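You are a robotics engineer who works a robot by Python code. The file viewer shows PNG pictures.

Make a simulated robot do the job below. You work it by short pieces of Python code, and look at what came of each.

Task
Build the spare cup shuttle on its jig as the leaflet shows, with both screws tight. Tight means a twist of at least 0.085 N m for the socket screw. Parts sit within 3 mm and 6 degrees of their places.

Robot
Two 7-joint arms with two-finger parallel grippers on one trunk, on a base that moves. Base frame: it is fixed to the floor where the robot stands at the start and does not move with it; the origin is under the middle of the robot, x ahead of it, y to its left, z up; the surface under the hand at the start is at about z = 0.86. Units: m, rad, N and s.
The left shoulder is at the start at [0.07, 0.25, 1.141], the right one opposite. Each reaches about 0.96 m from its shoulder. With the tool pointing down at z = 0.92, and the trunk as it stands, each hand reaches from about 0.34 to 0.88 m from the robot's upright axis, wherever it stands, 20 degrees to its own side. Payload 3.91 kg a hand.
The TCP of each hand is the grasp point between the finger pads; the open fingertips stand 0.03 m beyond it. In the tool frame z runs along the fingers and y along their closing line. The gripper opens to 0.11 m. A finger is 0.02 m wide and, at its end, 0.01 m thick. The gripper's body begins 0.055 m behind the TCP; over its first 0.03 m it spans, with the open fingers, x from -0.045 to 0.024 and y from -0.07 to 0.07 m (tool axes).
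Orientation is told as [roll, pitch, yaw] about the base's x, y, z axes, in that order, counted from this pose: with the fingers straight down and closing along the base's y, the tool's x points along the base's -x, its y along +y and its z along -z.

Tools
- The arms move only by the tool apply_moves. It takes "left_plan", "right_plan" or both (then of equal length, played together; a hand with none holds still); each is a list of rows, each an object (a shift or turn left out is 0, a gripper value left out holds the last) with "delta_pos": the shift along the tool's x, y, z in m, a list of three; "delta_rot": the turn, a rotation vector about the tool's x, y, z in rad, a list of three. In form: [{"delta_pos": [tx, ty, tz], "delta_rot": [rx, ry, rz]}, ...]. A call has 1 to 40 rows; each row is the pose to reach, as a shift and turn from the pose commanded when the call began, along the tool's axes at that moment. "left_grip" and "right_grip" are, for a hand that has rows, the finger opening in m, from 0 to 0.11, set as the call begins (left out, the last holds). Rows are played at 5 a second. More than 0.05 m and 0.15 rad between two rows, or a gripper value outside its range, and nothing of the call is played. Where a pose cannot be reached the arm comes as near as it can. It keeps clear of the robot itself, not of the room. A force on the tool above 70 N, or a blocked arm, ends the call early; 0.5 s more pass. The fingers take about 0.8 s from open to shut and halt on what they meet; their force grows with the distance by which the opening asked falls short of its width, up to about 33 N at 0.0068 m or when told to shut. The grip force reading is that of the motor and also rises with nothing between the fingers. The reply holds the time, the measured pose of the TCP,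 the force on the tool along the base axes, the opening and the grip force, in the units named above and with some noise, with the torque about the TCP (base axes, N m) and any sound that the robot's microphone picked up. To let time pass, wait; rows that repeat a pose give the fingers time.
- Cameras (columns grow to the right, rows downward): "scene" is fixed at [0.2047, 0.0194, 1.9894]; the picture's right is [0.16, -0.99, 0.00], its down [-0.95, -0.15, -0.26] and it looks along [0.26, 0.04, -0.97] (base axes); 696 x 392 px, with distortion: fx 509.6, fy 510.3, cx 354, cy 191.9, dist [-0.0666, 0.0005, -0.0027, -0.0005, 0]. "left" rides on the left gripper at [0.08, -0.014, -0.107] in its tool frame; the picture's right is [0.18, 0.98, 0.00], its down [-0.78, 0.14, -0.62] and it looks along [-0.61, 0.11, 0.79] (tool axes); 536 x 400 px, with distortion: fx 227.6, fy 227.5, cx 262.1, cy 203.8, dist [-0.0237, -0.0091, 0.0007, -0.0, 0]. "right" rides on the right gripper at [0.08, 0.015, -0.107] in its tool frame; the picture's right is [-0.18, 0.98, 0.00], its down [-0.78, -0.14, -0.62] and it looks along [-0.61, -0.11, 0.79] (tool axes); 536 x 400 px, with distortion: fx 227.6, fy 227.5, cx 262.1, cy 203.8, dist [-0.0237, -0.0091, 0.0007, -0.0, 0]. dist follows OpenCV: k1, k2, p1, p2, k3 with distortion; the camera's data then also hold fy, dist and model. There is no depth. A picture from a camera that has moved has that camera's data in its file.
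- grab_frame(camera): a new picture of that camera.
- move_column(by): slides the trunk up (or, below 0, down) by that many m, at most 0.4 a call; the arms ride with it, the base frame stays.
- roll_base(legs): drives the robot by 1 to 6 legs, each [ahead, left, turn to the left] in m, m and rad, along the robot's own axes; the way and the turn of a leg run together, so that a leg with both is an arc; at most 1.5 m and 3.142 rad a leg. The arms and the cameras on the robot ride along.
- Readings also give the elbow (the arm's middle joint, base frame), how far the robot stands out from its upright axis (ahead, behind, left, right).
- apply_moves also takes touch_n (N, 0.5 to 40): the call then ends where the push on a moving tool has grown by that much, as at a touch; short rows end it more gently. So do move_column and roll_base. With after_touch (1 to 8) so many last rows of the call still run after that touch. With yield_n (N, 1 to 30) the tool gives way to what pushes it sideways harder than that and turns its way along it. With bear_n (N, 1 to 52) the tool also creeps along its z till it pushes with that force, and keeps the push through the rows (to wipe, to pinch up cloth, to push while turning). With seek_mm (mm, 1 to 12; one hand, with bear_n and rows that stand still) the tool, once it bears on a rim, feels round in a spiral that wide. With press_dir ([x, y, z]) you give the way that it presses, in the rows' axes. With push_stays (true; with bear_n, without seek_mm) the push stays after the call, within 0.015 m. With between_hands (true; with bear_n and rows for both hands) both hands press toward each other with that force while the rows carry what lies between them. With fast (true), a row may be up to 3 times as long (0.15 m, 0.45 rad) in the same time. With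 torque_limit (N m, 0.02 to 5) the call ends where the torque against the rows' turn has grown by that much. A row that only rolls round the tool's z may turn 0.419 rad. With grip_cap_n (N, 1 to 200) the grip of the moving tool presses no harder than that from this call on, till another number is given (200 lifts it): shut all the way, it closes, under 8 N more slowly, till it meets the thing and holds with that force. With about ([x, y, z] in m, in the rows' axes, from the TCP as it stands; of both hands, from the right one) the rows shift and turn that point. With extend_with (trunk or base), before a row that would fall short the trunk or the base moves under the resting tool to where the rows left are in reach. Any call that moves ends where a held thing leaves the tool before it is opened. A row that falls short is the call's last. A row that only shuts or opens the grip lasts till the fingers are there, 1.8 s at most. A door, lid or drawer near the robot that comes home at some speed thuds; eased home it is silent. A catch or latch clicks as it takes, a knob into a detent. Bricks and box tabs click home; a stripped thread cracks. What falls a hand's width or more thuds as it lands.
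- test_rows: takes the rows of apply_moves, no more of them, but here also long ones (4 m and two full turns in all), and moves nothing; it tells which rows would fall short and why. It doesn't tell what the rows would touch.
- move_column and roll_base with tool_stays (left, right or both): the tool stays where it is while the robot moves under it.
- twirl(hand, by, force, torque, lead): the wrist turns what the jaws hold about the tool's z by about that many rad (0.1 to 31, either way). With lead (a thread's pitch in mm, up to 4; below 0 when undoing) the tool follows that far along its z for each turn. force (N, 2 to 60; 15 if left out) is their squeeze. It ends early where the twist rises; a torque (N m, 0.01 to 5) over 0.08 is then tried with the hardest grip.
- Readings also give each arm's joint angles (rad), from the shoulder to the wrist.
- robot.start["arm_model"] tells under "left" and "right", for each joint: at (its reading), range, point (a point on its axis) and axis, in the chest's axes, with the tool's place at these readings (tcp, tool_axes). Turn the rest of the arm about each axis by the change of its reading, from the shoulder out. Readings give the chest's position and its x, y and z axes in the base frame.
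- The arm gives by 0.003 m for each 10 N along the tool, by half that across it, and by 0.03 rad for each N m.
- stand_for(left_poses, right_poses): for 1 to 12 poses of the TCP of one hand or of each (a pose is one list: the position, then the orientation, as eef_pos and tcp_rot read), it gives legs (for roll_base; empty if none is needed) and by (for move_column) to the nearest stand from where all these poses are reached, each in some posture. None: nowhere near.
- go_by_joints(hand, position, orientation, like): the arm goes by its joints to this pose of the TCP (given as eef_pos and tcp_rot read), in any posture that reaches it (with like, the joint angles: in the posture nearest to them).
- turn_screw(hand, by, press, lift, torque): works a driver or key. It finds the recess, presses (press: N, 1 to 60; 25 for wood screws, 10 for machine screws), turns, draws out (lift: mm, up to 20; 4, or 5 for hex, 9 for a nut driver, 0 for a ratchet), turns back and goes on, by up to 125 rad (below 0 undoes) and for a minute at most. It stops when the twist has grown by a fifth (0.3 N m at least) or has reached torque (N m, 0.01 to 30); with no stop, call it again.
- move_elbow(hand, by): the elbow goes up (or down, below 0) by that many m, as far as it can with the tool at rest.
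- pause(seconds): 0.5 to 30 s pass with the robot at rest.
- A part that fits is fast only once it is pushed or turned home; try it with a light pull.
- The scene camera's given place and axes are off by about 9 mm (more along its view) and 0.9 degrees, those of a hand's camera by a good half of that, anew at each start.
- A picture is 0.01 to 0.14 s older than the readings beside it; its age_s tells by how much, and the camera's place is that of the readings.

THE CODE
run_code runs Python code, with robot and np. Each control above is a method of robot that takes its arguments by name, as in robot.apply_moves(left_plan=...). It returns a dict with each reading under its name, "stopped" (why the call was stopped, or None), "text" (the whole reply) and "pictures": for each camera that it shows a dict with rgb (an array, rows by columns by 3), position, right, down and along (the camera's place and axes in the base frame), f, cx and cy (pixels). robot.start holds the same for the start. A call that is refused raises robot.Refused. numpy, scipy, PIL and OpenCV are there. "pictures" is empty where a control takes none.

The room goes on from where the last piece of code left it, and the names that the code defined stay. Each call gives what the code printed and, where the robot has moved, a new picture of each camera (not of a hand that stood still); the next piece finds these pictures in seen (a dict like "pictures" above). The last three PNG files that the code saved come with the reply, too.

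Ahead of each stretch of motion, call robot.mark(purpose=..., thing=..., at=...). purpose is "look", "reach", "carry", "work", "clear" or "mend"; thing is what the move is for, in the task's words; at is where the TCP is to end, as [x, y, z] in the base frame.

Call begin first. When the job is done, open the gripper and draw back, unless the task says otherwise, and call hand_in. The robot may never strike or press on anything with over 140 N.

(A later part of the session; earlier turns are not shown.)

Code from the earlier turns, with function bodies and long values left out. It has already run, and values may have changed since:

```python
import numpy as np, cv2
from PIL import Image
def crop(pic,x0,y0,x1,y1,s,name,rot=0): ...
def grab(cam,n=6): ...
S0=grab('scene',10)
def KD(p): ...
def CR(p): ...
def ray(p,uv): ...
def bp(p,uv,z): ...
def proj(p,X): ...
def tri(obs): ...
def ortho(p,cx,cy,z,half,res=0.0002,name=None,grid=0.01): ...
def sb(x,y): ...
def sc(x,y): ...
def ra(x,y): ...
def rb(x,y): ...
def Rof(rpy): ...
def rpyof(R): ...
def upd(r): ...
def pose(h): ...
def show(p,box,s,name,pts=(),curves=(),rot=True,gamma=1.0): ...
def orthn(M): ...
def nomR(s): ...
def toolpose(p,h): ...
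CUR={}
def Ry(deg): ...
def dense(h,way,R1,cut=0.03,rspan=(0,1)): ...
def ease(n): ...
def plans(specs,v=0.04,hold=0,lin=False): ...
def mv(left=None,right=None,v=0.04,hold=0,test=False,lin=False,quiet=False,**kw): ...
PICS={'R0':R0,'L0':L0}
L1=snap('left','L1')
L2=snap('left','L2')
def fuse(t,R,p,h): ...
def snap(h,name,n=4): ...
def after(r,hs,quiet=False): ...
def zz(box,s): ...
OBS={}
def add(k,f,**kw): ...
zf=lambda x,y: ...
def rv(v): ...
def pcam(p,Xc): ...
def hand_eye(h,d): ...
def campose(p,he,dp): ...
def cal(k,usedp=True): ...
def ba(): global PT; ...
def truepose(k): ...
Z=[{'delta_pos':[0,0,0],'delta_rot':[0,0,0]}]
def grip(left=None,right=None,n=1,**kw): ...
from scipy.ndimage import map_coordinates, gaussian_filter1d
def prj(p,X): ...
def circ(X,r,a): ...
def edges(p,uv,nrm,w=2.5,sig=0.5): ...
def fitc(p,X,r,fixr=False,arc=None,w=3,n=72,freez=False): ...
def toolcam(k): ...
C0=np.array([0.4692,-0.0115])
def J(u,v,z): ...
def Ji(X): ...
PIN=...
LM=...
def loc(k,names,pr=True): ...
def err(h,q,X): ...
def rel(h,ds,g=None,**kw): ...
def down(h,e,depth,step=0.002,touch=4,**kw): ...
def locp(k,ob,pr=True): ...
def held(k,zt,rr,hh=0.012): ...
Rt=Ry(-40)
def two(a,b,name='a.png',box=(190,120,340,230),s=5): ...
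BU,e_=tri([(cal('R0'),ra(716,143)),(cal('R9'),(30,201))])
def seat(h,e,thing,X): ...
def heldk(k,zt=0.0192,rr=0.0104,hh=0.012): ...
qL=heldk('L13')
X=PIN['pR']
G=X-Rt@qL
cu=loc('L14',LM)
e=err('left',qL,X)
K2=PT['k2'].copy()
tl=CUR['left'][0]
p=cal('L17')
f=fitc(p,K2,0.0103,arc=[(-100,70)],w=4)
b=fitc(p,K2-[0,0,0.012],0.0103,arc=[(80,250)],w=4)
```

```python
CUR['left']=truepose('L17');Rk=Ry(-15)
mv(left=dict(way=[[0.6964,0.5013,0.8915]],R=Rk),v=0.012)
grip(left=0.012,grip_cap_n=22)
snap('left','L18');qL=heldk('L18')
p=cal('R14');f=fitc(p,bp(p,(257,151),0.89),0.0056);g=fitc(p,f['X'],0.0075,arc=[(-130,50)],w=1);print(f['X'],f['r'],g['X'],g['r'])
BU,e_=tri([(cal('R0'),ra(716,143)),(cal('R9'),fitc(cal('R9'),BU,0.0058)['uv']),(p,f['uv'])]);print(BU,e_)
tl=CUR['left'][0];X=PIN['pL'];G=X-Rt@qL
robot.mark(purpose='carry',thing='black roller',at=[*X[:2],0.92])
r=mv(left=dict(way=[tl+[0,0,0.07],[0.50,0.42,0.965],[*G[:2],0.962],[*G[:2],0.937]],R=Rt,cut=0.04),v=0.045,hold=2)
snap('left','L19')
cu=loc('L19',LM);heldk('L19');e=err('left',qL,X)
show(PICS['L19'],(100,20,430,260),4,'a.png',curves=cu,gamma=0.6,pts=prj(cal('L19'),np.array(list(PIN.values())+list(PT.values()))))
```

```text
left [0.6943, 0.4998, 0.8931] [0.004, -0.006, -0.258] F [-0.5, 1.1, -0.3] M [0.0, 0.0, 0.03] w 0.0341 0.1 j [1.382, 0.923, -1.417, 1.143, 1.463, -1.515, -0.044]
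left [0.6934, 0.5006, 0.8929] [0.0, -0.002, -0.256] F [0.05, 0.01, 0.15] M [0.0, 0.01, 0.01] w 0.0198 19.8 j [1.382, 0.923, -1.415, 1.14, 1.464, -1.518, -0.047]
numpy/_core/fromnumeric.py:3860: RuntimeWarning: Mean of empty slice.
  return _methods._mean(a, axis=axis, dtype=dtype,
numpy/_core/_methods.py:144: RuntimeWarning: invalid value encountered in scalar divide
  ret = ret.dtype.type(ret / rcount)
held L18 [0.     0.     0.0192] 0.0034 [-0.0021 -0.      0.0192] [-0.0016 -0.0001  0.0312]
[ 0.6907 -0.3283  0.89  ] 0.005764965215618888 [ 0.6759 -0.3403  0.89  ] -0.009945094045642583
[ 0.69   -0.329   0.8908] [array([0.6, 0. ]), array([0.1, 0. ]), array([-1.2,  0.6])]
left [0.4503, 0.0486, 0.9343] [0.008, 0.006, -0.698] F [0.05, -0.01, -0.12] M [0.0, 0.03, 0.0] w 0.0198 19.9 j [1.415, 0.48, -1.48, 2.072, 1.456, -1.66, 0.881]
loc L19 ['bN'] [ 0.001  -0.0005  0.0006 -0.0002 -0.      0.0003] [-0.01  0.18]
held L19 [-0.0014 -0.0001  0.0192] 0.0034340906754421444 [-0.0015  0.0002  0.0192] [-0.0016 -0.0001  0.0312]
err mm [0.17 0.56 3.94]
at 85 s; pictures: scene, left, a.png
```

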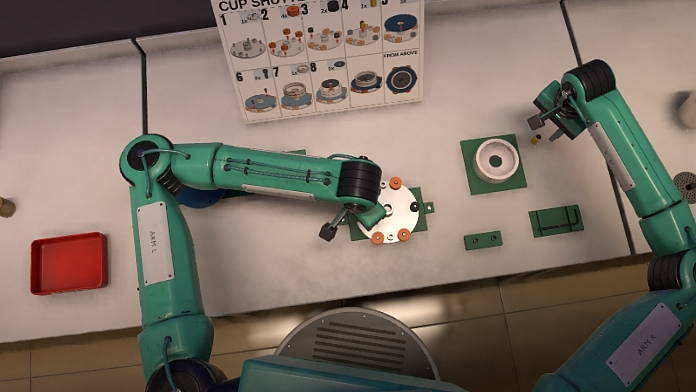

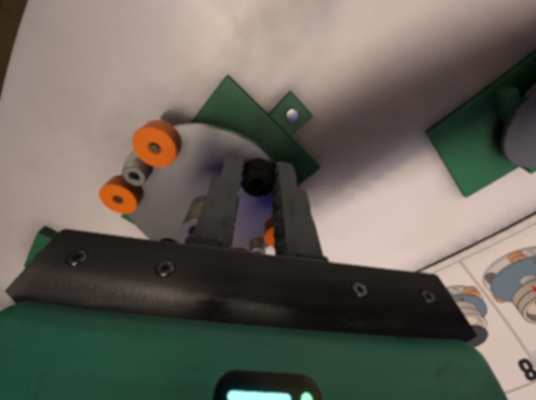

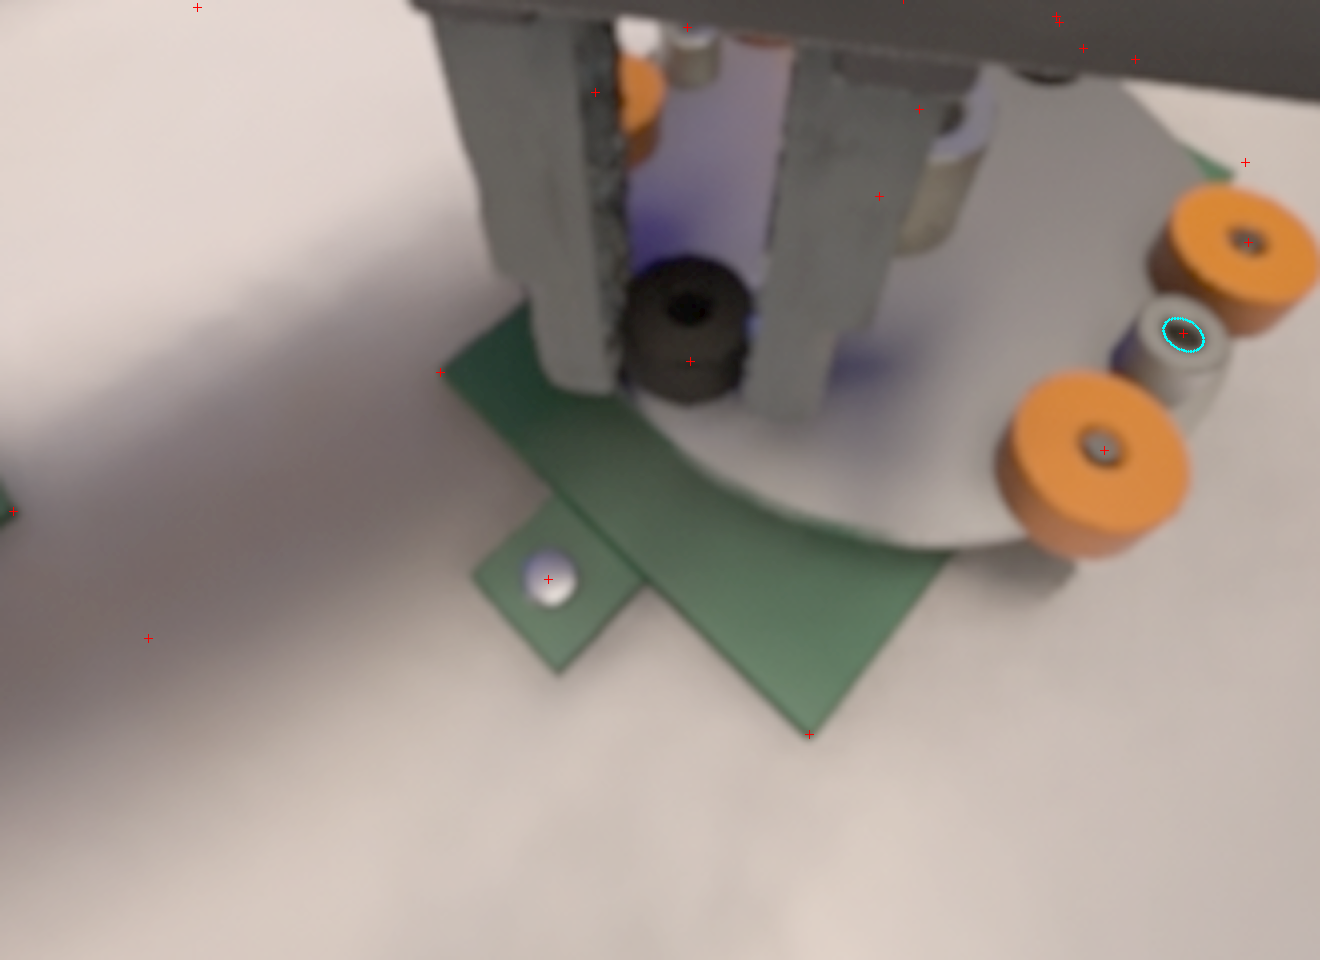

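```python
qL=np.array([-0.0015,0,0.0312]);e=err('left',qL,X)
seat('left',e,'black roller',X)
snap('left','L20');show(PICS['L20'],(190,120,340,230),5,'a.png',gamma=0.6)
def fitz(k,xy,r,zs,arc):
    p=cal(k);out=[]
    for z in zs:
        a=np.radians(np.linspace(*arc,30));uv=prj(p,circ([*xy,z],r,a));T=prj(p,circ([*xy,z],r,a+1e-3))-uv;N=np.stack([T[:,1],-T[:,0]],-1);N/=np.linalg.norm(N,axis=1)[:,None]
        g=0
        for c in range(3):
            sm=lambda Q:map_coordinates(p['f32'][...,c],[Q[:,1],Q[:,0]],order=1)
            g=g+(sm(uv+.6*N)-sm(uv-.6*N))**2
        out.append(np.sqrt(g).mean())
    return zs[int(np.argmax(out))],max(out)
for k in('R5','R6','R1','L14','L10'):
    d=C0-cal(k)['position'][:2];a=np.degrees(np.arctan2(d[1],d[0]))
    print(k,'bore floor',fitz(k,C0,0.0092,np.arange(0.88,0.908,0.0002),(a-35,a+35)),'hub foot',fitz(k,C0,0.0135,np.arange(0.88,0.9,0.0002),(a+130,a+230)))
d=BU[:2]-cal('R9')['position'][:2];a=np.degrees(np.arctan2(d[1],d[0]));print(fitz('R9',BU[:2],0.008,np.arange(0.85,0.875,0.0002),(a+130,a+230)))
p=cal('R14');B14=f['X'];b=fitc(p,[*B14[:2],0.861],0.008,arc=[(50,230)],w=1.5);print(b['X'],b['r'])
```

```text
err mm [0.39 0.43 3.94]
left [0.4495, 0.0473, 0.9193] [0.001, -0.003, -0.698] F [0.64, -0.22, 3.47] M [0.15, -0.02, -0.03] w 0.0198 19.6 j [1.389, 0.485, -1.496, 2.073, 1.417, -1.639, 0.88]
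STOP: stopped in row 3 (left hand): it sank and bears again, or is held from two sides; the commanded pose is now the measured one {'the left tool went since the first touch': [0.0, 0.0006, -0.0127], 'heard': 'snap', 'stopped in row 3 (left hand)': 'it sank and bears again, or is held from two sides; the commanded pose is now the measured one'}
89.4
R5 bore floor (np.float64(0.8943999999999984), np.float64(120.19826604100898)) hub foot (np.float64(0.8847999999999995), np.float64(150.65067836509903))
R6 bore floor (np.float64(0.8943999999999984), np.float64(116.25437660175288)) hub foot (np.float64(0.8847999999999995), np.float64(141.61903410655518))
R1 bore floor (np.float64(0.8945999999999984), np.float64(76.56567362998132)) hub foot (np.float64(0.8851999999999994), np.float64(102.21360621958328))
L14 bore floor (np.float64(0.8947999999999984), np.float64(74.02322975154713)) hub foot (np.float64(0.8855999999999994), np.float64(107.44461857055195))
L10 bore floor (np.float64(0.8951999999999983), np.float64(45.19055890235951)) hub foot (np.float64(0.8855999999999994), np.float64(66.30636992615206))
(np.float64(0.8615999999999987), np.float64(50.93955581365423))
[ 0.6904 -0.3277  0.861 ] 0.007295028328350591
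at 89 s; pictures: scene, left, a.png
```

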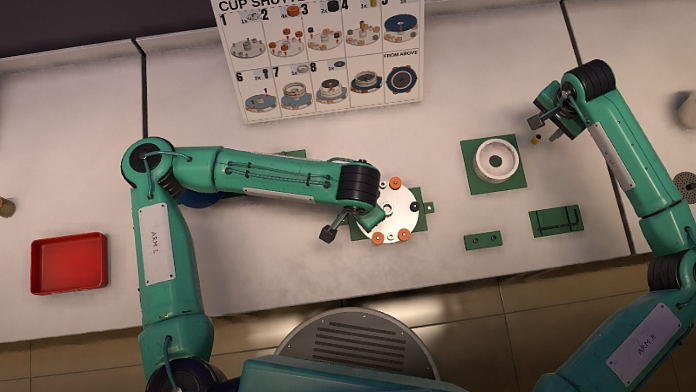

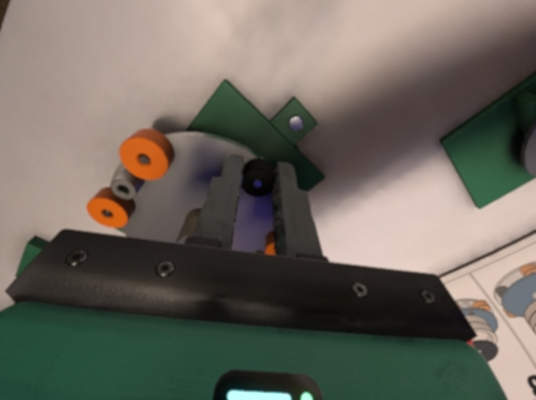

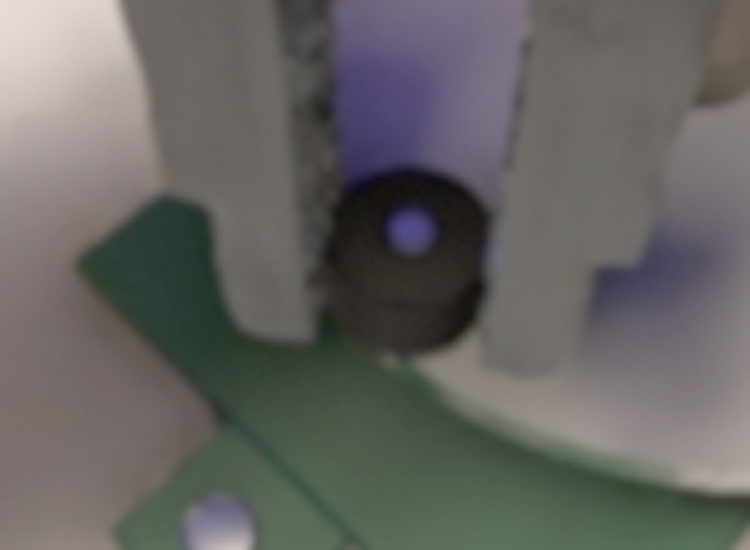

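```python
robot.mark(purpose='clear',thing='black roller',at=[0.52,0.26,0.98])
grip(left=0.034)
tl=CUR['left'][0];CUR['right']=truepose('R14')
robot.mark(purpose='reach',thing='yellow bush',at=[0.690,-0.328,0.912])
r=mv(left=dict(way=[tl+[0,0,0.055],[0.52,0.26,0.98]],R=Ry(-73),rspan=(0.2,1),cut=0.025),right=dict(way=[[0.6905,-0.3281,0.935],[0.6905,-0.3281,0.912]],R=Rt),v=0.04,hold=1)
snap('right','R15');tc=toolcam('R15')
f=fitc(tc,[0,0,0.0212],0.0058);b=fitc(tc,[0,0,0.0512],0.0076,arc=[(-80,80)]);print(f['X'],f['r'],b['X'],b['r'])
show(PICS['R15'],(190,120,340,230),5,'a.png',gamma=0.7,curves=[f['cu'],b['cu']])
```

```text
left [0.4493, 0.0476, 0.9197] [0.003, -0.001, -0.698] F [0.42, -0.13, -0.03] M [0.01, 0.02, 0.02] w 0.0334 0.1 j [1.389, 0.483, -1.496, 2.072, 1.419, -1.641, 0.88]
left [0.5206, 0.2596, 0.9779] [-0.001, -0.007, -1.274] F [-0.2, -0.1, -0.2] M [0.02, 0.0, -0.02] w 0.0334 0.1 j [1.452, 0.967, -1.377, 2.012, 1.552, -1.679, -0.236]
right [0.6903, -0.3297, 0.9131] [0.003, -0.003, -0.698] F [-0.1, 0.2, 0.2] M [0.04, -0.01, 0.0] w 0.036 0.1 j [1.431, 0.78, -1.468, 1.372, -1.672, 1.548, -1.859]
[0.0004 0.0002 0.0212] 0.006038060074229194 [0.0011 0.0001 0.0512] 0.007240878324066187
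at 93 s; pictures: scene, right, left, a.png
```

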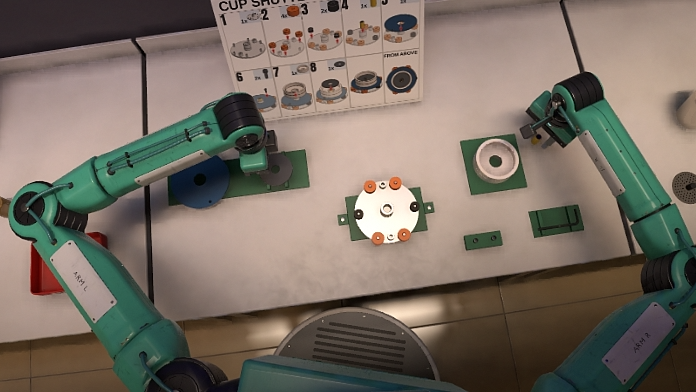

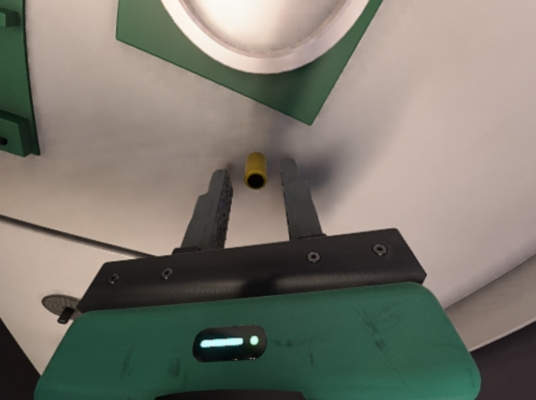

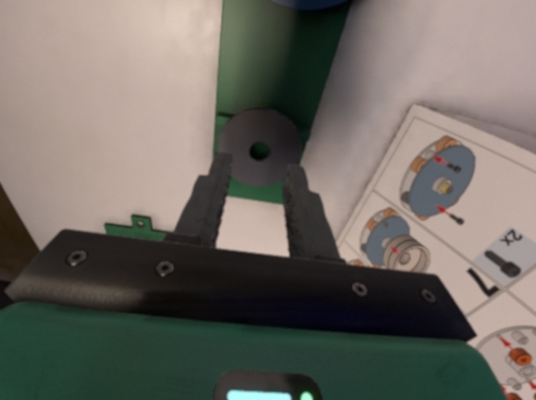

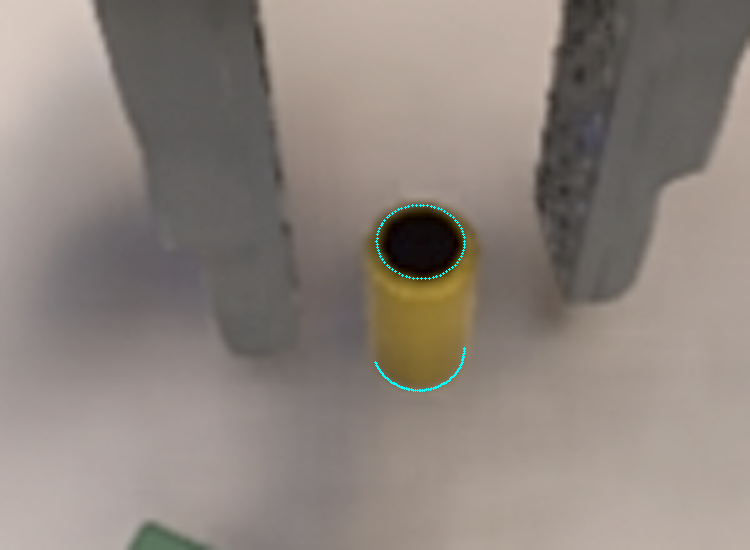

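```python
grip(right=0.008,grip_cap_n=20)
def heldb(k):
    tc=toolcam(k);f=fitc(tc,[0,0,0.0215],0.0058);b=fitc(tc,[0,0,0.0515],0.008,fixr=True,arc=[(-80,80)]);print('bush',f['X'],f['r'],b['X']);return b['X'],[f['cu'],b['cu']]
snap('right','R16');qR,_=heldb('R16')
tr=CUR['right'][0];Rb=Ry(-73);X=J(0,0,0.915);G=X-Rb@qR
robot.mark(purpose='carry',thing='yellow bush',at=[float(X[0]),float(X[1]),0.946])
r=mv(right=dict(way=[tr+[0,0,0.075],[*G[:2],0.992],[*G[:2],0.973]],R=Rb,rspan=(0.1,0.9),cut=0.025),v=0.04,hold=2)
snap('right','R17');cu=loc('R17',['hubO','bF','bN']);qR,c2=heldb('R17');e=err('right',qR,X)
show(PICS['R17'],(150,30,370,230),5,'a.png',gamma=0.7,curves=cu+c2)
```

```text
right [0.6899, -0.3302, 0.9128] [-0.001, 0.001, -0.699] F [0.12, 0.01, -0.06] M [0.02, -0.01, 0.01] w 0.0146 19.4 j [1.431, 0.78, -1.468, 1.368, -1.669, 1.552, -1.861]
bush [-0.0008 -0.0003  0.0215] 0.006287957472265043 [-0.0008 -0.0005  0.0515]
right [0.469, -0.0088, 0.9717] [0.0, -0.002, -1.274] F [0.32, -0.13, -0.13] M [-0.01, 0.01, -0.01] w 0.0146 19.9 j [1.492, 0.374, -1.459, 1.963, -1.613, 1.677, -0.284]
loc R17 ['bF', 'bN'] [ 0.0005 -0.0001 -0.0003  0.     -0.0003 -0.0001] [-0.06  0.11  0.17 -0.12]
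bush [-0.0002 -0.0002  0.0215] 0.005928988057969343 [ 0.0007 -0.0001  0.0515]
err mm [0.05 3.21 5.01]
at 99 s; pictures: scene, right, a.png
```

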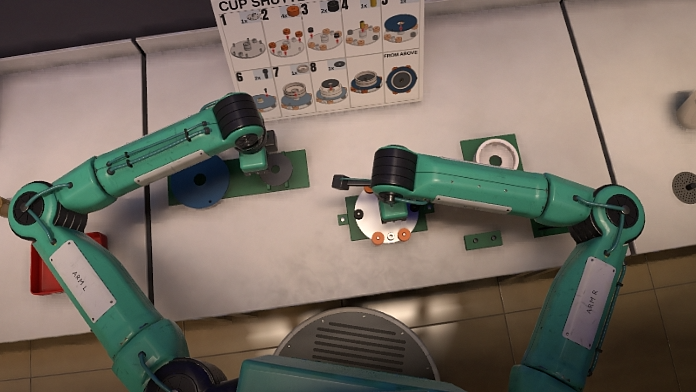

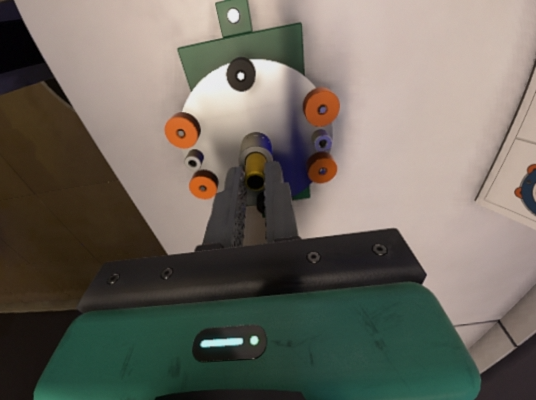

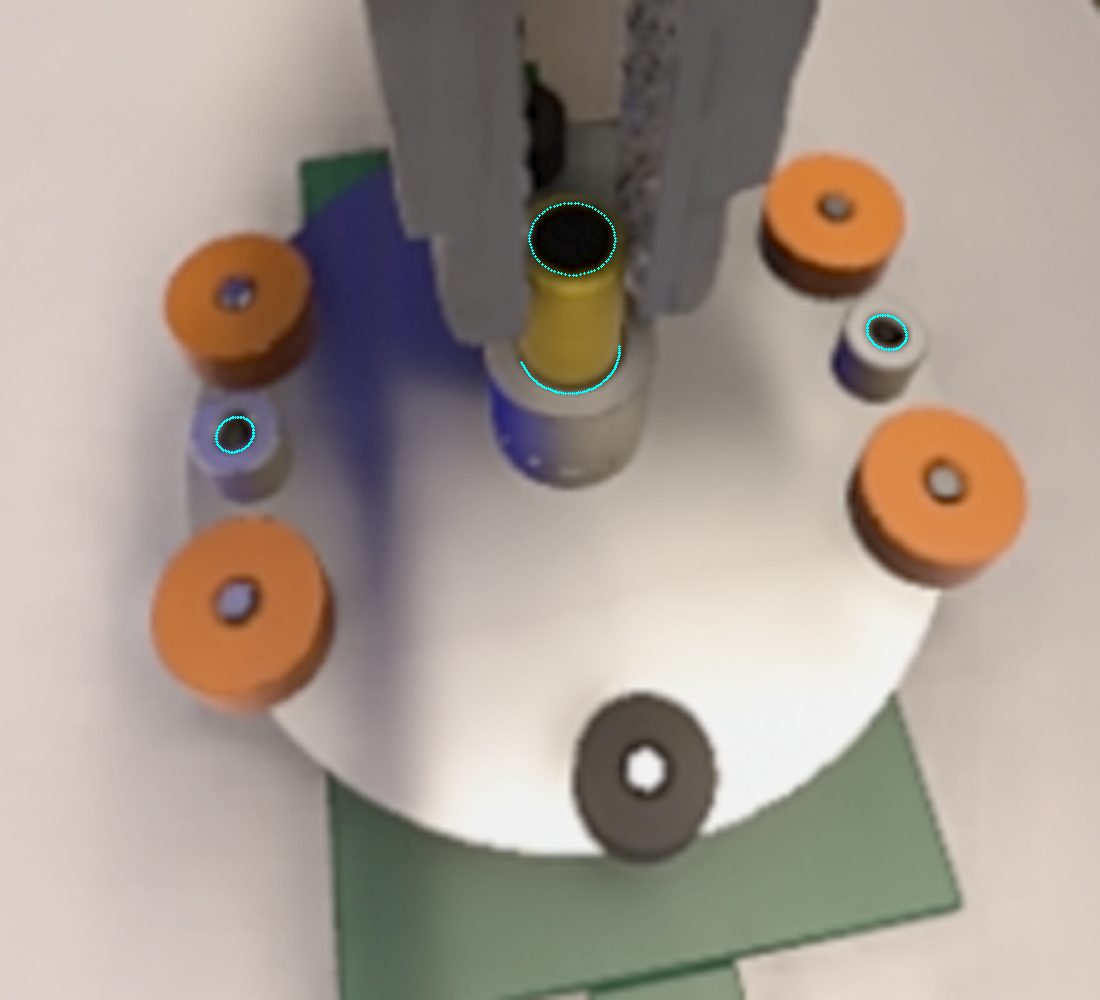

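```python
qR=np.array([-0.0004,-0.0003,0.0515]);e=err('right',qR,X)
r=down('right',e,0.028,step=0.003,touch=4)
snap('right','R18');cu=loc('R18',['bF','bN']);heldb('R18');e=err('right',qR,X)
show(PICS['R18'],(190,120,340,230),5,'a.png',gamma=0.7)
for n in('pFL','pFR','pNL','pNR','pL'):
    ob=[]
    for k in('R17','L14','L19','R12','L10'):
        if (k,n) in[('R12','pFL'),('R12','pNR'),('L10','pFL'),('L10','pFR'),('L19','pFL'),('L19','pFR'),('L14','pNL')] or (n=='pL' and k!='R17'):continue
        ob.append((cal(k),fitc(cal(k),PIN[n]-[0,0,0.001],0.0136 if n!='pL' else 0.0104,w=2)['uv']))
    if len(ob)>1:
        Q,e_=tri(ob);print(n,Ji(Q),Q[2],e_)
```

```text
err mm [0.19 2.06 5.01]
right [0.4686, -0.0123, 0.9677] [0.0, -0.002, -1.274] F [1.1, -0.2, 0.7] M [0.0, 0.03, 0.02] w 0.0146 19.2 j [1.485, 0.382, -1.463, 1.969, -1.62, 1.672, -0.29]
STOP: stopped in row 4 (right hand): the force on the tool changed by as much as was asked; the commanded pose now lies on the row's line, as far along as the tool got {'stopped in row 4 (right hand)': "the force on the tool changed by as much as was asked; the commanded pose now lies on the row's line, as far along as the tool got"}
loc R18 ['bF', 'bN'] [ 0.0011  0.0001 -0.0005  0.0001 -0.0004 -0.0002] [-0.04  0.11  0.23 -0.21]
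bush [-0.0002 -0.0002  0.0215] 0.005906329451640794 [ 0.0017 -0.0006  0.0515]
err mm [ 0.41 -1.14  0.74]
pFL [0.0572 0.0279] 0.9005245627182262 [array([-0.1, -0.1]), array([-0. ,  0.1])]
pFR [ 0.0572 -0.0278] 0.9007803174933752 [array([-0.1, -0.2]), array([0.2, 0.2]), array([-0.2,  0.1])]
pNL [-0.0576  0.028 ] 0.9001465695413462 [array([-0.2, -0.3]), array([-0.4, -0.3]), array([0.2, 0.6]), array([0.2, 0.2])]
pNR [-0.0574 -0.0281] 0.8999727164890178 [array([ 0.3, -0.1]), array([-0.1,  0.3]), array([0. , 0.2]), array([-0.6, -0.7])]
at 100 s; pictures: scene, right, a.png
```

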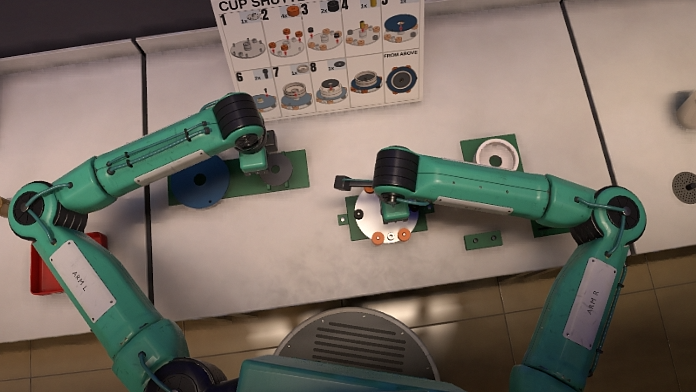

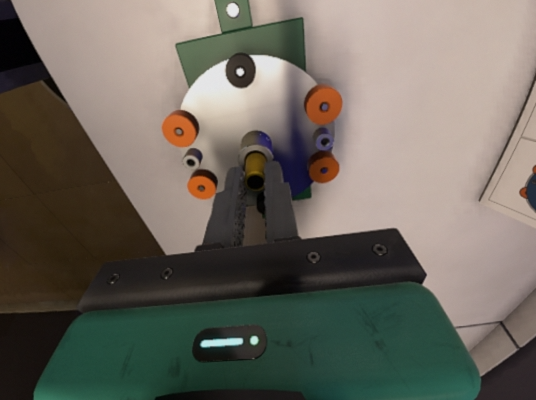

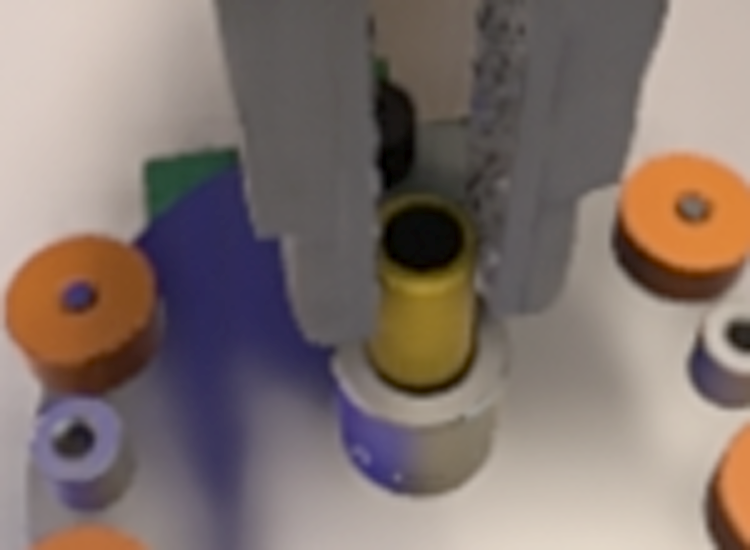

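```python
rel('right',[[-e[0],-e[1],0.0003]])
robot.mark(purpose='work',thing='yellow bush',at=[float(X[0]),float(X[1]),0.946])
r=after(robot.apply_moves(right_plan=Z*3,bear_n=7,seek_mm=2),['right']);print(r['time_s'])
snap('right','R19');cu=loc('R19',['bF','bN']);heldb('R19');e=err('right',qR,X)
show(PICS['R19'],(190,120,340,230),5,'a.png',gamma=0.7)
```

```text
right [0.4676, -0.0101, 0.9664] [0.0, -0.004, -1.274] F [-0.8, 0.4, -0.1] M [-0.01, 0.0, -0.01] w 0.0146 19.6 j [1.485, 0.379, -1.464, 1.965, -1.62, 1.672, -0.286]
right [0.4691, -0.0101, 0.9489] [-0.004, -0.001, -1.275] F [-0.44, -0.16, 2.66] M [0.0, 0.04, 0.05] w 0.0146 19.6 j [1.459, 0.38, -1.485, 1.963, -1.653, 1.651, -0.293]
STOP: stopped in row 3 (right hand): it sank and bears again, or is held from two sides; the commanded pose is now the measured one {'the right tool went since the first touch': [0.0002, -0.0002, -0.0179], 'heard': 'snap', 'stopped in row 3 (right hand)': 'it sank and bears again, or is held from two sides; the commanded pose is now the measured one'}
104.1
loc R19 ['bF', 'bN'] [ 0.0002 -0.0008 -0.0005 -0.0001 -0.0003 -0.0003] [-0.19  0.22  0.24 -0.17]
bush [-0.0002 -0.0002  0.0215] 0.005878102537662735 [-0.0053 -0.0018  0.0515]
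err mm [ -0.12   0.02 -18.1 ]
at 104 s; pictures: scene, right, a.png
```

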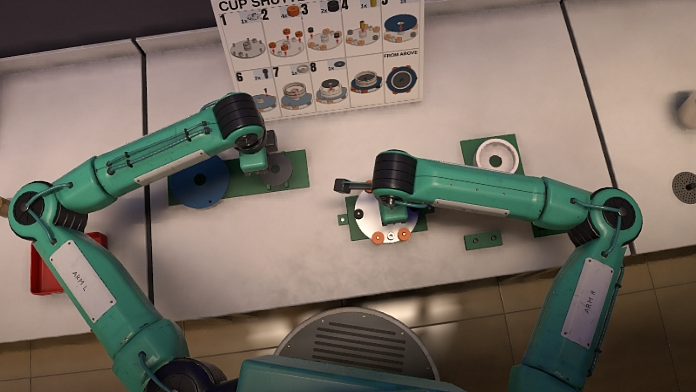

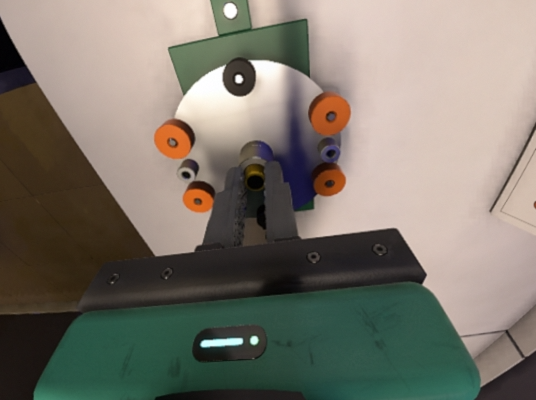

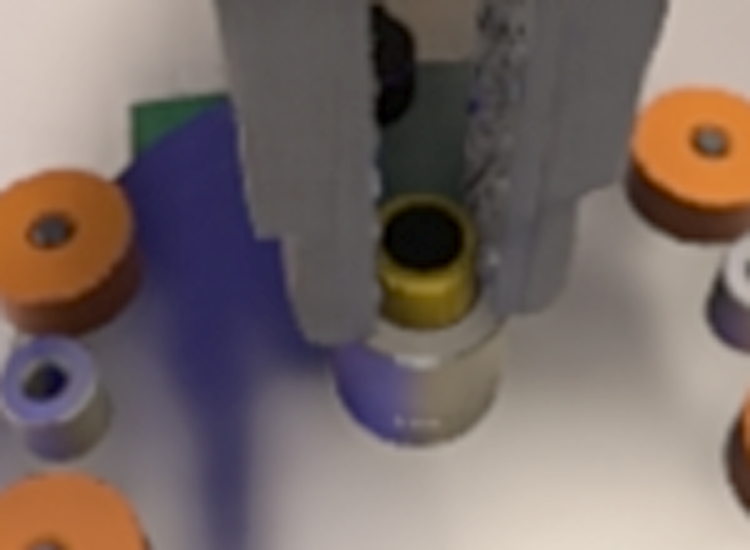

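```python
r=rel('right',[[0,0,-0.001],[0,0,-0.002],[0,0,-0.003]]+[[0,0,-0.003]]*3)
r=rel('right',[[0,0,0.0015],[0,0,0.003],[0,0,0.0038]]+[[0,0,0.0038]]*4)
```

```text
right [0.4691, -0.0101, 0.9489] [-0.002, -0.001, -1.275] F [-0.72, 0.15, 6.78] M [-0.01, 0.08, 0.01] w 0.0146 19.2 j [1.457, 0.382, -1.485, 1.963, -1.655, 1.651, -0.293]
right [0.4693, -0.01, 0.949] [-0.002, -0.003, -1.275] F [-0.71, -0.12, -2.97] M [-0.02, 0.05, 0.02] w 0.0146 19.3 j [1.459, 0.38, -1.487, 1.963, -1.653, 1.653, -0.293]
at 107 s; pictures: scene
```

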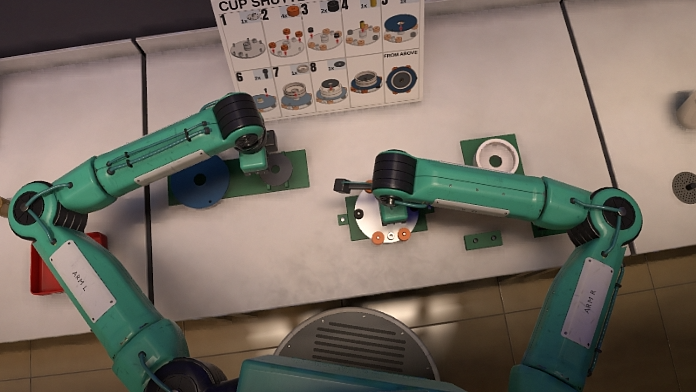

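```python
z_=zz((100,0,420,240),4)
add('L16',z_,tFL=(198,559),tFR=(1177,24),chF=(421,351),chN=(875,728),disc=(1179,168))
for k in('L16','L1'):
    OBS[k]['chC']=fitc(cal(k),PT['chC'],0.0145)['uv']
for k in('L14','L10'):
    OBS[k]={'hub':fitc(cal(k),LM['hubO'][0],0.0134,fixr=True)['uv']}
add('L14',zz((130,20,430,230),4),bossF=(171,279),jNR=(967,438),tRN=(874,237))
add('L10',zz((50,20,350,260),4),bossN=(1160,776),jNR=(1115,431),jFL=(171,733),jFR=(698,178),tRF=(883,211),tRN=(978,262))
add('L19',zz((100,20,430,260),4),bossN=(1183,335),jFL=(440,372),jNL=(809,737),tabL=(550,578),tNR=(18,511))
add('R17',zz((150,30,370,230),5),bossN=(887,332),bossF=(235,434),jNL=(961,903),jFR=(299,160))
ba()
ims=[]
for k in('L16','L1','L2','S','L0'):
    p=cal(k);f=fitc(p,PT['chC'],0.066);g=fitc(p,PT['chC'],0.0145);print(k,f['X'],f['r'],f['med'],g['X'],g['r'])
    if k=='L16':
        for n in('chF','chN'): h=fitc(p,PT[n],0.0035);print(n,h['X'],h['r'])
a=show(L2,(440,0,536,170),5,None,gamma=0.5);b=show(L1,(340,0,510,170),5,None,gamma=0.5)
Image.fromarray(np.hstack([a,b])).save('a.png')
crop(S0,200,260,520,392,4,'b.png')
```

```text
R0 [ 0.0003 -0.0001  0.0002 -0.0004 -0.0004 -0.0007] rms 0.18 []
R1 [-0.     -0.0005 -0.0003 -0.0004  0.0001  0.0003] rms 0.16 []
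R2 [-0.0005  0.      0.0001 -0.0002  0.0002  0.0001] rms 0.18 []
L1 [ 0.0003  0.      0.0002 -0.0003 -0.0006 -0.0002] rms 0.25 []
L2 [-0.      0.0002  0.0006  0.     -0.     -0.0006] rms 0.26 []
L0 [-0.0006 -0.0009 -0.     -0.0006  0.0006  0.0002] rms 0.18 []
S [ 0.013  -0.0061 -0.0227  0.0064  0.0056 -0.0111] rms 0.26 []
R5 [ 0.0003 -0.0003 -0.0005 -0.0002 -0.      0.0001] rms 0.19 []
L5 [ 0.0002 -0.0003 -0.0003 -0.0002  0.0001 -0.0002] rms 0.25 []
R12 [-0.      0.0006 -0.0003  0.0004  0.      0.0004] rms 0.19 []
L16 [-0.0001  0.0012 -0.0001  0.0005  0.      0.0004] rms 0.14 []
L14 [-0.0012  0.0002  0.0004 -0.      0.0001  0.    ] rms 0.14 []
L10 [-0.0002  0.0006 -0.0003  0.     -0.0004 -0.0001] rms 0.26 [('bossN', array([ 0.1, -0.7]))]
L19 [ 0.0008 -0.0006  0.0011 -0.0001 -0.0001  0.0006] rms 0.21 []
R17 [ 0.0003 -0.     -0.0003  0.0002  0.0001 -0.0001] rms 0.26 []
right [ 0.0048  0.0045 -0.0048 -0.0026 -0.0129 -0.0051] [ 0.2  0.1 -0.1  0.5 -0.4 -0.3 -0.2 -0.4  0.4 -0.   0.1  0.4  0.2  0.2
  0.4 -0.2]
left [-0.0065  0.0044  0.008   0.0033 -0.0023 -0.0003] [-0.3  0.1 -0.1  0.   0.  -0.2  0.1  0.1  0.2 -0.1  0.3  0.3 -0.  -0.1
 -0.1 -0.2]
g [ 0.0237 -0.0655  0.046   0.0252  0.0094  0.0563  0.029 ] sd [0.0006 0.0003 0.002  0.0013 0.0019 0.0012 0.0006 0.0002 0.002  0.0011
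 0.002  0.001 ]
bossF [0.5242 0.0051 0.9011] [0.0004 0.0004 0.002 ]
bossN [ 0.4137 -0.0278  0.9017] [0.0004 0.0004 0.002 ]
cFL [ 0.6623 -0.1586  0.8653] [0.0007 0.0006 0.0022]
cNL [ 0.5396 -0.1957  0.866 ] [0.0005 0.0006 0.0021]
cNR [ 0.5748 -0.3158  0.8694] [0.0021 0.0027 0.0044]
chC [0.4795 0.4099 0.8833] [0.0006 0.0006 0.0022]
chF [0.5256 0.4441 0.8837] [0.0007 0.0007 0.0022]
chN [0.4332 0.3755 0.8838] [0.0005 0.0005 0.0021]
disc [0.5282 0.2461 0.883 ] [0.0006 0.0004 0.0021]
hub [ 0.4688 -0.0113  0.9157] [0.0004 0.0004 0.002 ]
jFL [0.492  0.0833 0.8655] [0.0004 0.0004 0.0021]
jFR [ 0.5406 -0.0785  0.8651] [0.0004 0.0004 0.0021]
jNL [0.398  0.0549 0.8647] [0.0004 0.0004 0.0021]
jNR [ 0.4457 -0.1063  0.8654] [0.0004 0.0004 0.0021]
k1 [0.464  0.1446 0.8733] [0.0005 0.0004 0.0021]
k2 [0.6948 0.4991 0.8759] [0.0015 0.0015 0.0028]
kFL [ 0.519  -0.3254  0.8642] [0.0006 0.0008 0.0022]
kNL [ 0.4633 -0.3428  0.8641] [0.0006 0.0008 0.0022]
o1 [0.4377 0.2038 0.873 ] [0.0005 0.0004 0.0021]
o2 [0.6289 0.1011 0.8732] [0.0006 0.0005 0.0021]
o3 [ 0.6404 -0.0869  0.874 ] [0.0006 0.0005 0.0022]
sc1 [ 0.434  -0.209   0.8851] [0.0005 0.0011 0.0035]
sc2 [ 0.4453 -0.248   0.8839] [0.0006 0.0012 0.0031]
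tFL [0.499  0.4985 0.8653] [0.0007 0.0009 0.0023]
tFR [0.5902 0.1923 0.8645] [0.0006 0.0005 0.0021]
tNL [0.4146 0.4733 0.865 ] [0.0006 0.0018 0.003 ]
tNR [0.5055 0.1668 0.8636] [0.0005 0.0004 0.0021]
tRF [ 0.5102 -0.1109  0.8647] [0.0004 0.0004 0.0021]
tRN [ 0.488  -0.1173  0.8654] [0.0004 0.0004 0.0021]
tabL [0.4417 0.0816 0.8679] [0.0004 0.0004 0.0021]
tabR [ 0.4965 -0.1047  0.8682] [0.0004 0.0004 0.0021]
L16 [0.4793 0.41   0.8833] 0.06605014311482768 0.11623906180036706 [0.4795 0.4099 0.8833] 0.01433799536666848
chF [0.5246 0.4442 0.8837] 0.0023099667233718603
chN [0.433  0.3755 0.8838] 0.0033441797579548574
L1 [0.4791 0.4095 0.8833] 0.06629651453837786 0.18501261904139854 [0.4793 0.4098 0.8833] 0.014008966256042355
L2 [0.4797 0.409  0.8833] 0.0652937353721069 0.12072812277328825 [0.4795 0.4099 0.8833] 0.0145
S [0.4792 0.4098 0.8833] 0.06615001901566965 0.10734720287160789 [0.4798 0.4103 0.8833] 0.014494981401955773
L0 [0.4784 0.4096 0.8833] 0.06655722499051996 0.10819653238898254 [0.4785 0.4099 0.8833] 0.014709062219710224
at 107 s; pictures: a.png, b.png
```

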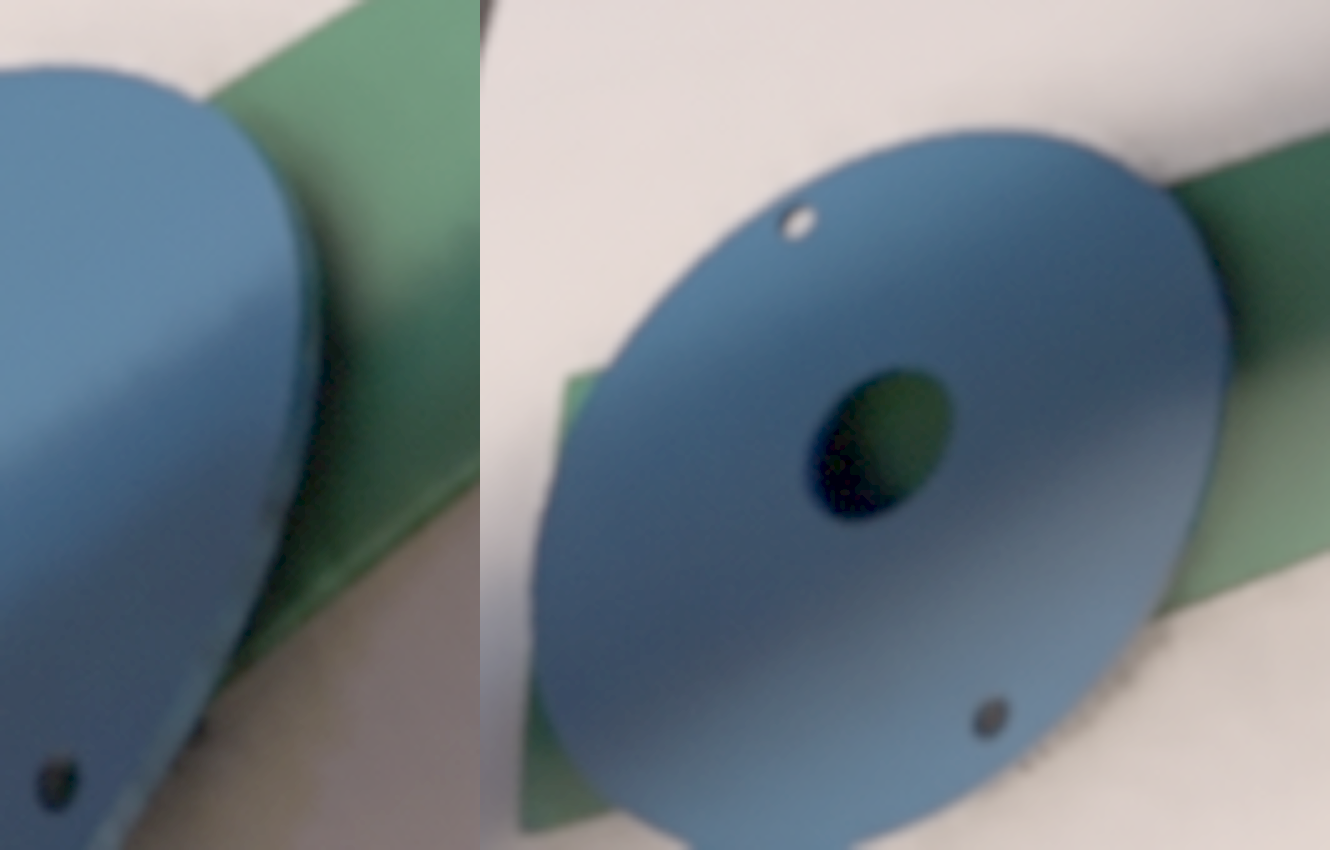

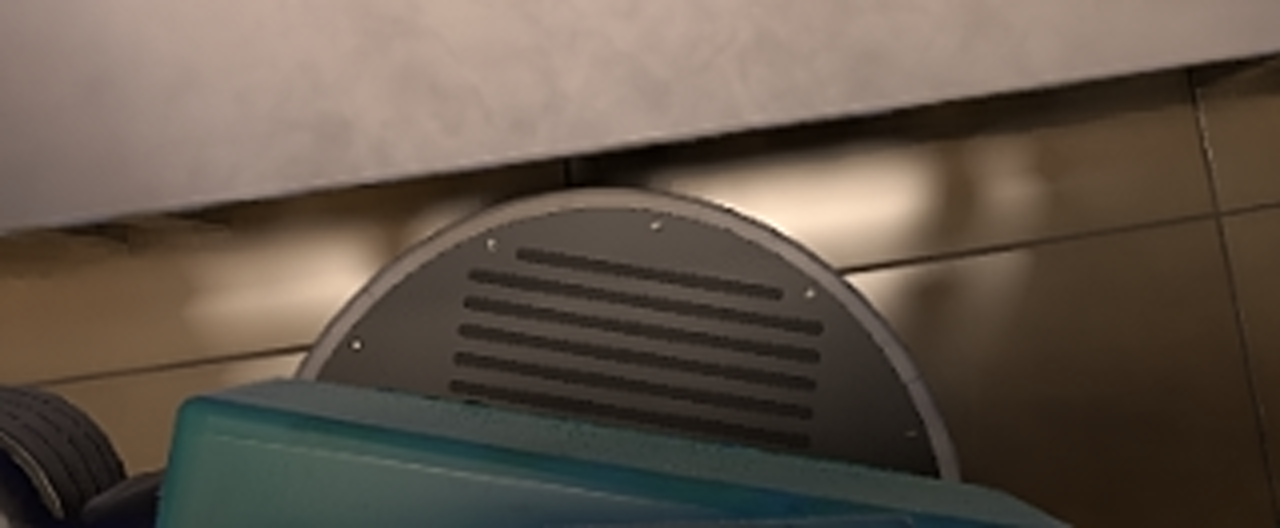

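```python
C0=np.array([0.4689,-0.0113]);A0=np.arctan2(0.0329,0.1105)
LM={'hubI':(J(0,0,0.9157),0.0092),'hubO':(J(0,0,0.9157),0.0134),'bF':(J(.0576,0,0.9014),0.0038),'bN':(J(-.0576,0,0.9014),0.0038)}
for n,(u,v) in dict(pFL=(1,1),pFR=(1,-1),pNL=(-1,1),pNR=(-1,-1)).items(): LM[n]=(J(u*.0574,v*.028,0.9006),0.0136)
W=0.05
def covposes(c,al,gap=0,lr=12,ll=8):
    s=np.array([-np.sin(np.radians(al)),np.cos(np.radians(al)),0]);d=np.sqrt(0.066**2-(W/2+.001)**2)+gap;out={}
    for h,sg,le in(('right',-1,lr),('left',1,ll)):
        R=Ry(al-90)@rv([0,-sg*np.radians(le),0]);out[h]=(np.array(c)+sg*d*s-R@np.array([-sg*0.0095,0,0.022]),R)
    return out
for lr,ll in((0,0),(6,6),(10,6),(12,10),(15,12),(18,15)):
    o=covposes(J(0,0,0.93),16.6,0,lr,ll);print(lr,ll,end=' ')
    mv(left=dict(way=[o['left'][0]],R=o['left'][1]),right=dict(way=[o['right'][0]],R=o['right'][1]),test=True)
# as if the base were turned by b degrees
for b in(0,8,12,16):
    Q=rv([0,0,-np.radians(b)])
    for c,al in(([0.4793,0.41,0.882],36.6),([0.4793,0.41,0.95],36.6),(J(0,0,0.95),16.6),(J(0,0,0.9),16.6)):
        o=covposes(c,al,0,12,10);print(b,np.round(c,2),end=' ')
        mv(left=dict(way=[Q@o['left'][0]],R=Q@o['left'][1]),right=dict(way=[Q@o['right'][0]],R=Q@o['right'][1]),test=True)
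```

```text
0 0 every row is in reach
6 6 every row is in reach
10 6 every row is in reach
12 10 every row is in reach
15 12 every row is in reach
18 15 every row is in reach
0 [0.48 0.41 0.88] right hand would fall short: row 11, 12, 13 (row 11: joint 2 at its end (1 is at the shoulder); short by 0.006 m and 0.0 rad; no clear posture reaches the last pose from here; it does with the base 0.141 m ahead and 0.141 to the left; with extend_with the robot looks for a place from which the rows are in reach)
0 [0.48 0.41 0.95] right hand would fall short: row 11, 12, 13 (row 11: joint 2 at its end (1 is at the shoulder); short by 0.004 m and 0.0 rad; no clear posture reaches the last pose from here; it does with the base 0.071 m ahead and 0.071 to the left and the trunk moved by -0.3; with extend_with the robot looks for a place from which the rows are in reach)
0 [ 0.47 -0.01  0.95] every row is in reach
0 [ 0.47 -0.01  0.9 ] every row is in reach
8 [0.48 0.41 0.88] every row is in reach
8 [0.48 0.41 0.95] every row is in reach
8 [ 0.47 -0.01  0.95] every row is in reach
8 [ 0.47 -0.01  0.9 ] every row is in reach
12 [0.48 0.41 0.88] every row is in reach
12 [0.48 0.41 0.95] every row is in reach
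12 [ 0.47 -0.01  0.95] every row is in reach
12 [ 0.47 -0.01  0.9 ] every row is in reach
16 [0.48 0.41 0.88] every row is in reach
16 [0.48 0.41 0.95] every row is in reach
16 [ 0.47 -0.01  0.95] every row is in reach
16 [ 0.47 -0.01  0.9 ] every row is in reach
at 107 s; pictures: scene
```

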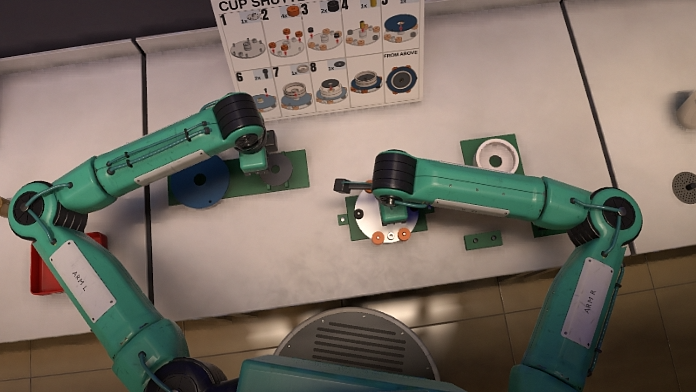

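```python
robot.mark(purpose='clear',thing='yellow bush',at=[0.469,-0.01,0.98])
grip(right=W)
mv(right=dict(way=[CUR['right'][0]+[0,0,0.033]]),v=0.025)
CC=np.array([0.4793,0.4099,0.882]);AL=36.6;LR,LL=12,7
robot.mark(purpose='reach',thing='blue cover',at=[0.523,0.354,0.905])
r=after(robot.roll_base(legs=[[0,0,float(np.radians(12))]]),['left','right']);print(r['robot x, y, heading'])
o=covposes(CC+[0,0,0.03],AL,0.006,LR,LL)
spec={h:dict(way=[o[h][0]+[0,0,0.04],o[h][0]],R=o[h][1],g=W) for h in o}
mv(**spec,test=True)
```

```text
right [0.4699, -0.0107, 0.9513] [-0.004, -0.003, -1.273] F [-0.01, -0.3, -1.49] M [-0.03, 0.04, 0.0] w 0.0496 0.0 j [1.461, 0.38, -1.484, 1.962, -1.649, 1.655, -0.295]
right [0.4685, -0.0113, 0.9828] [-0.004, -0.003, -1.275] F [0.0, -0.1, 0.7] M [-0.03, -0.02, 0.02] w 0.0496 0.1 j [1.504, 0.379, -1.443, 1.965, -1.59, 1.693, -0.286]
left [0.4552, 0.3645, 0.9771] [-0.001, -0.007, -1.065] F [0.7, -0.4, 0.2] M [0.0, 0.02, 0.0] w 0.0334 0.0 j [1.45, 0.967, -1.377, 2.012, 1.55, -1.677, -0.236]
right [0.4603, 0.0879, 0.982] [-0.003, -0.003, -1.064] F [0.1, 0.2, 0.0] M [-0.02, 0.0, 0.0] w 0.0496 0.0 j [1.504, 0.377, -1.443, 1.963, -1.59, 1.693, -0.286]
[0.0001, 0.0003, 0.209]
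every row is in reach
at 110 s; pictures: scene, right, left
```

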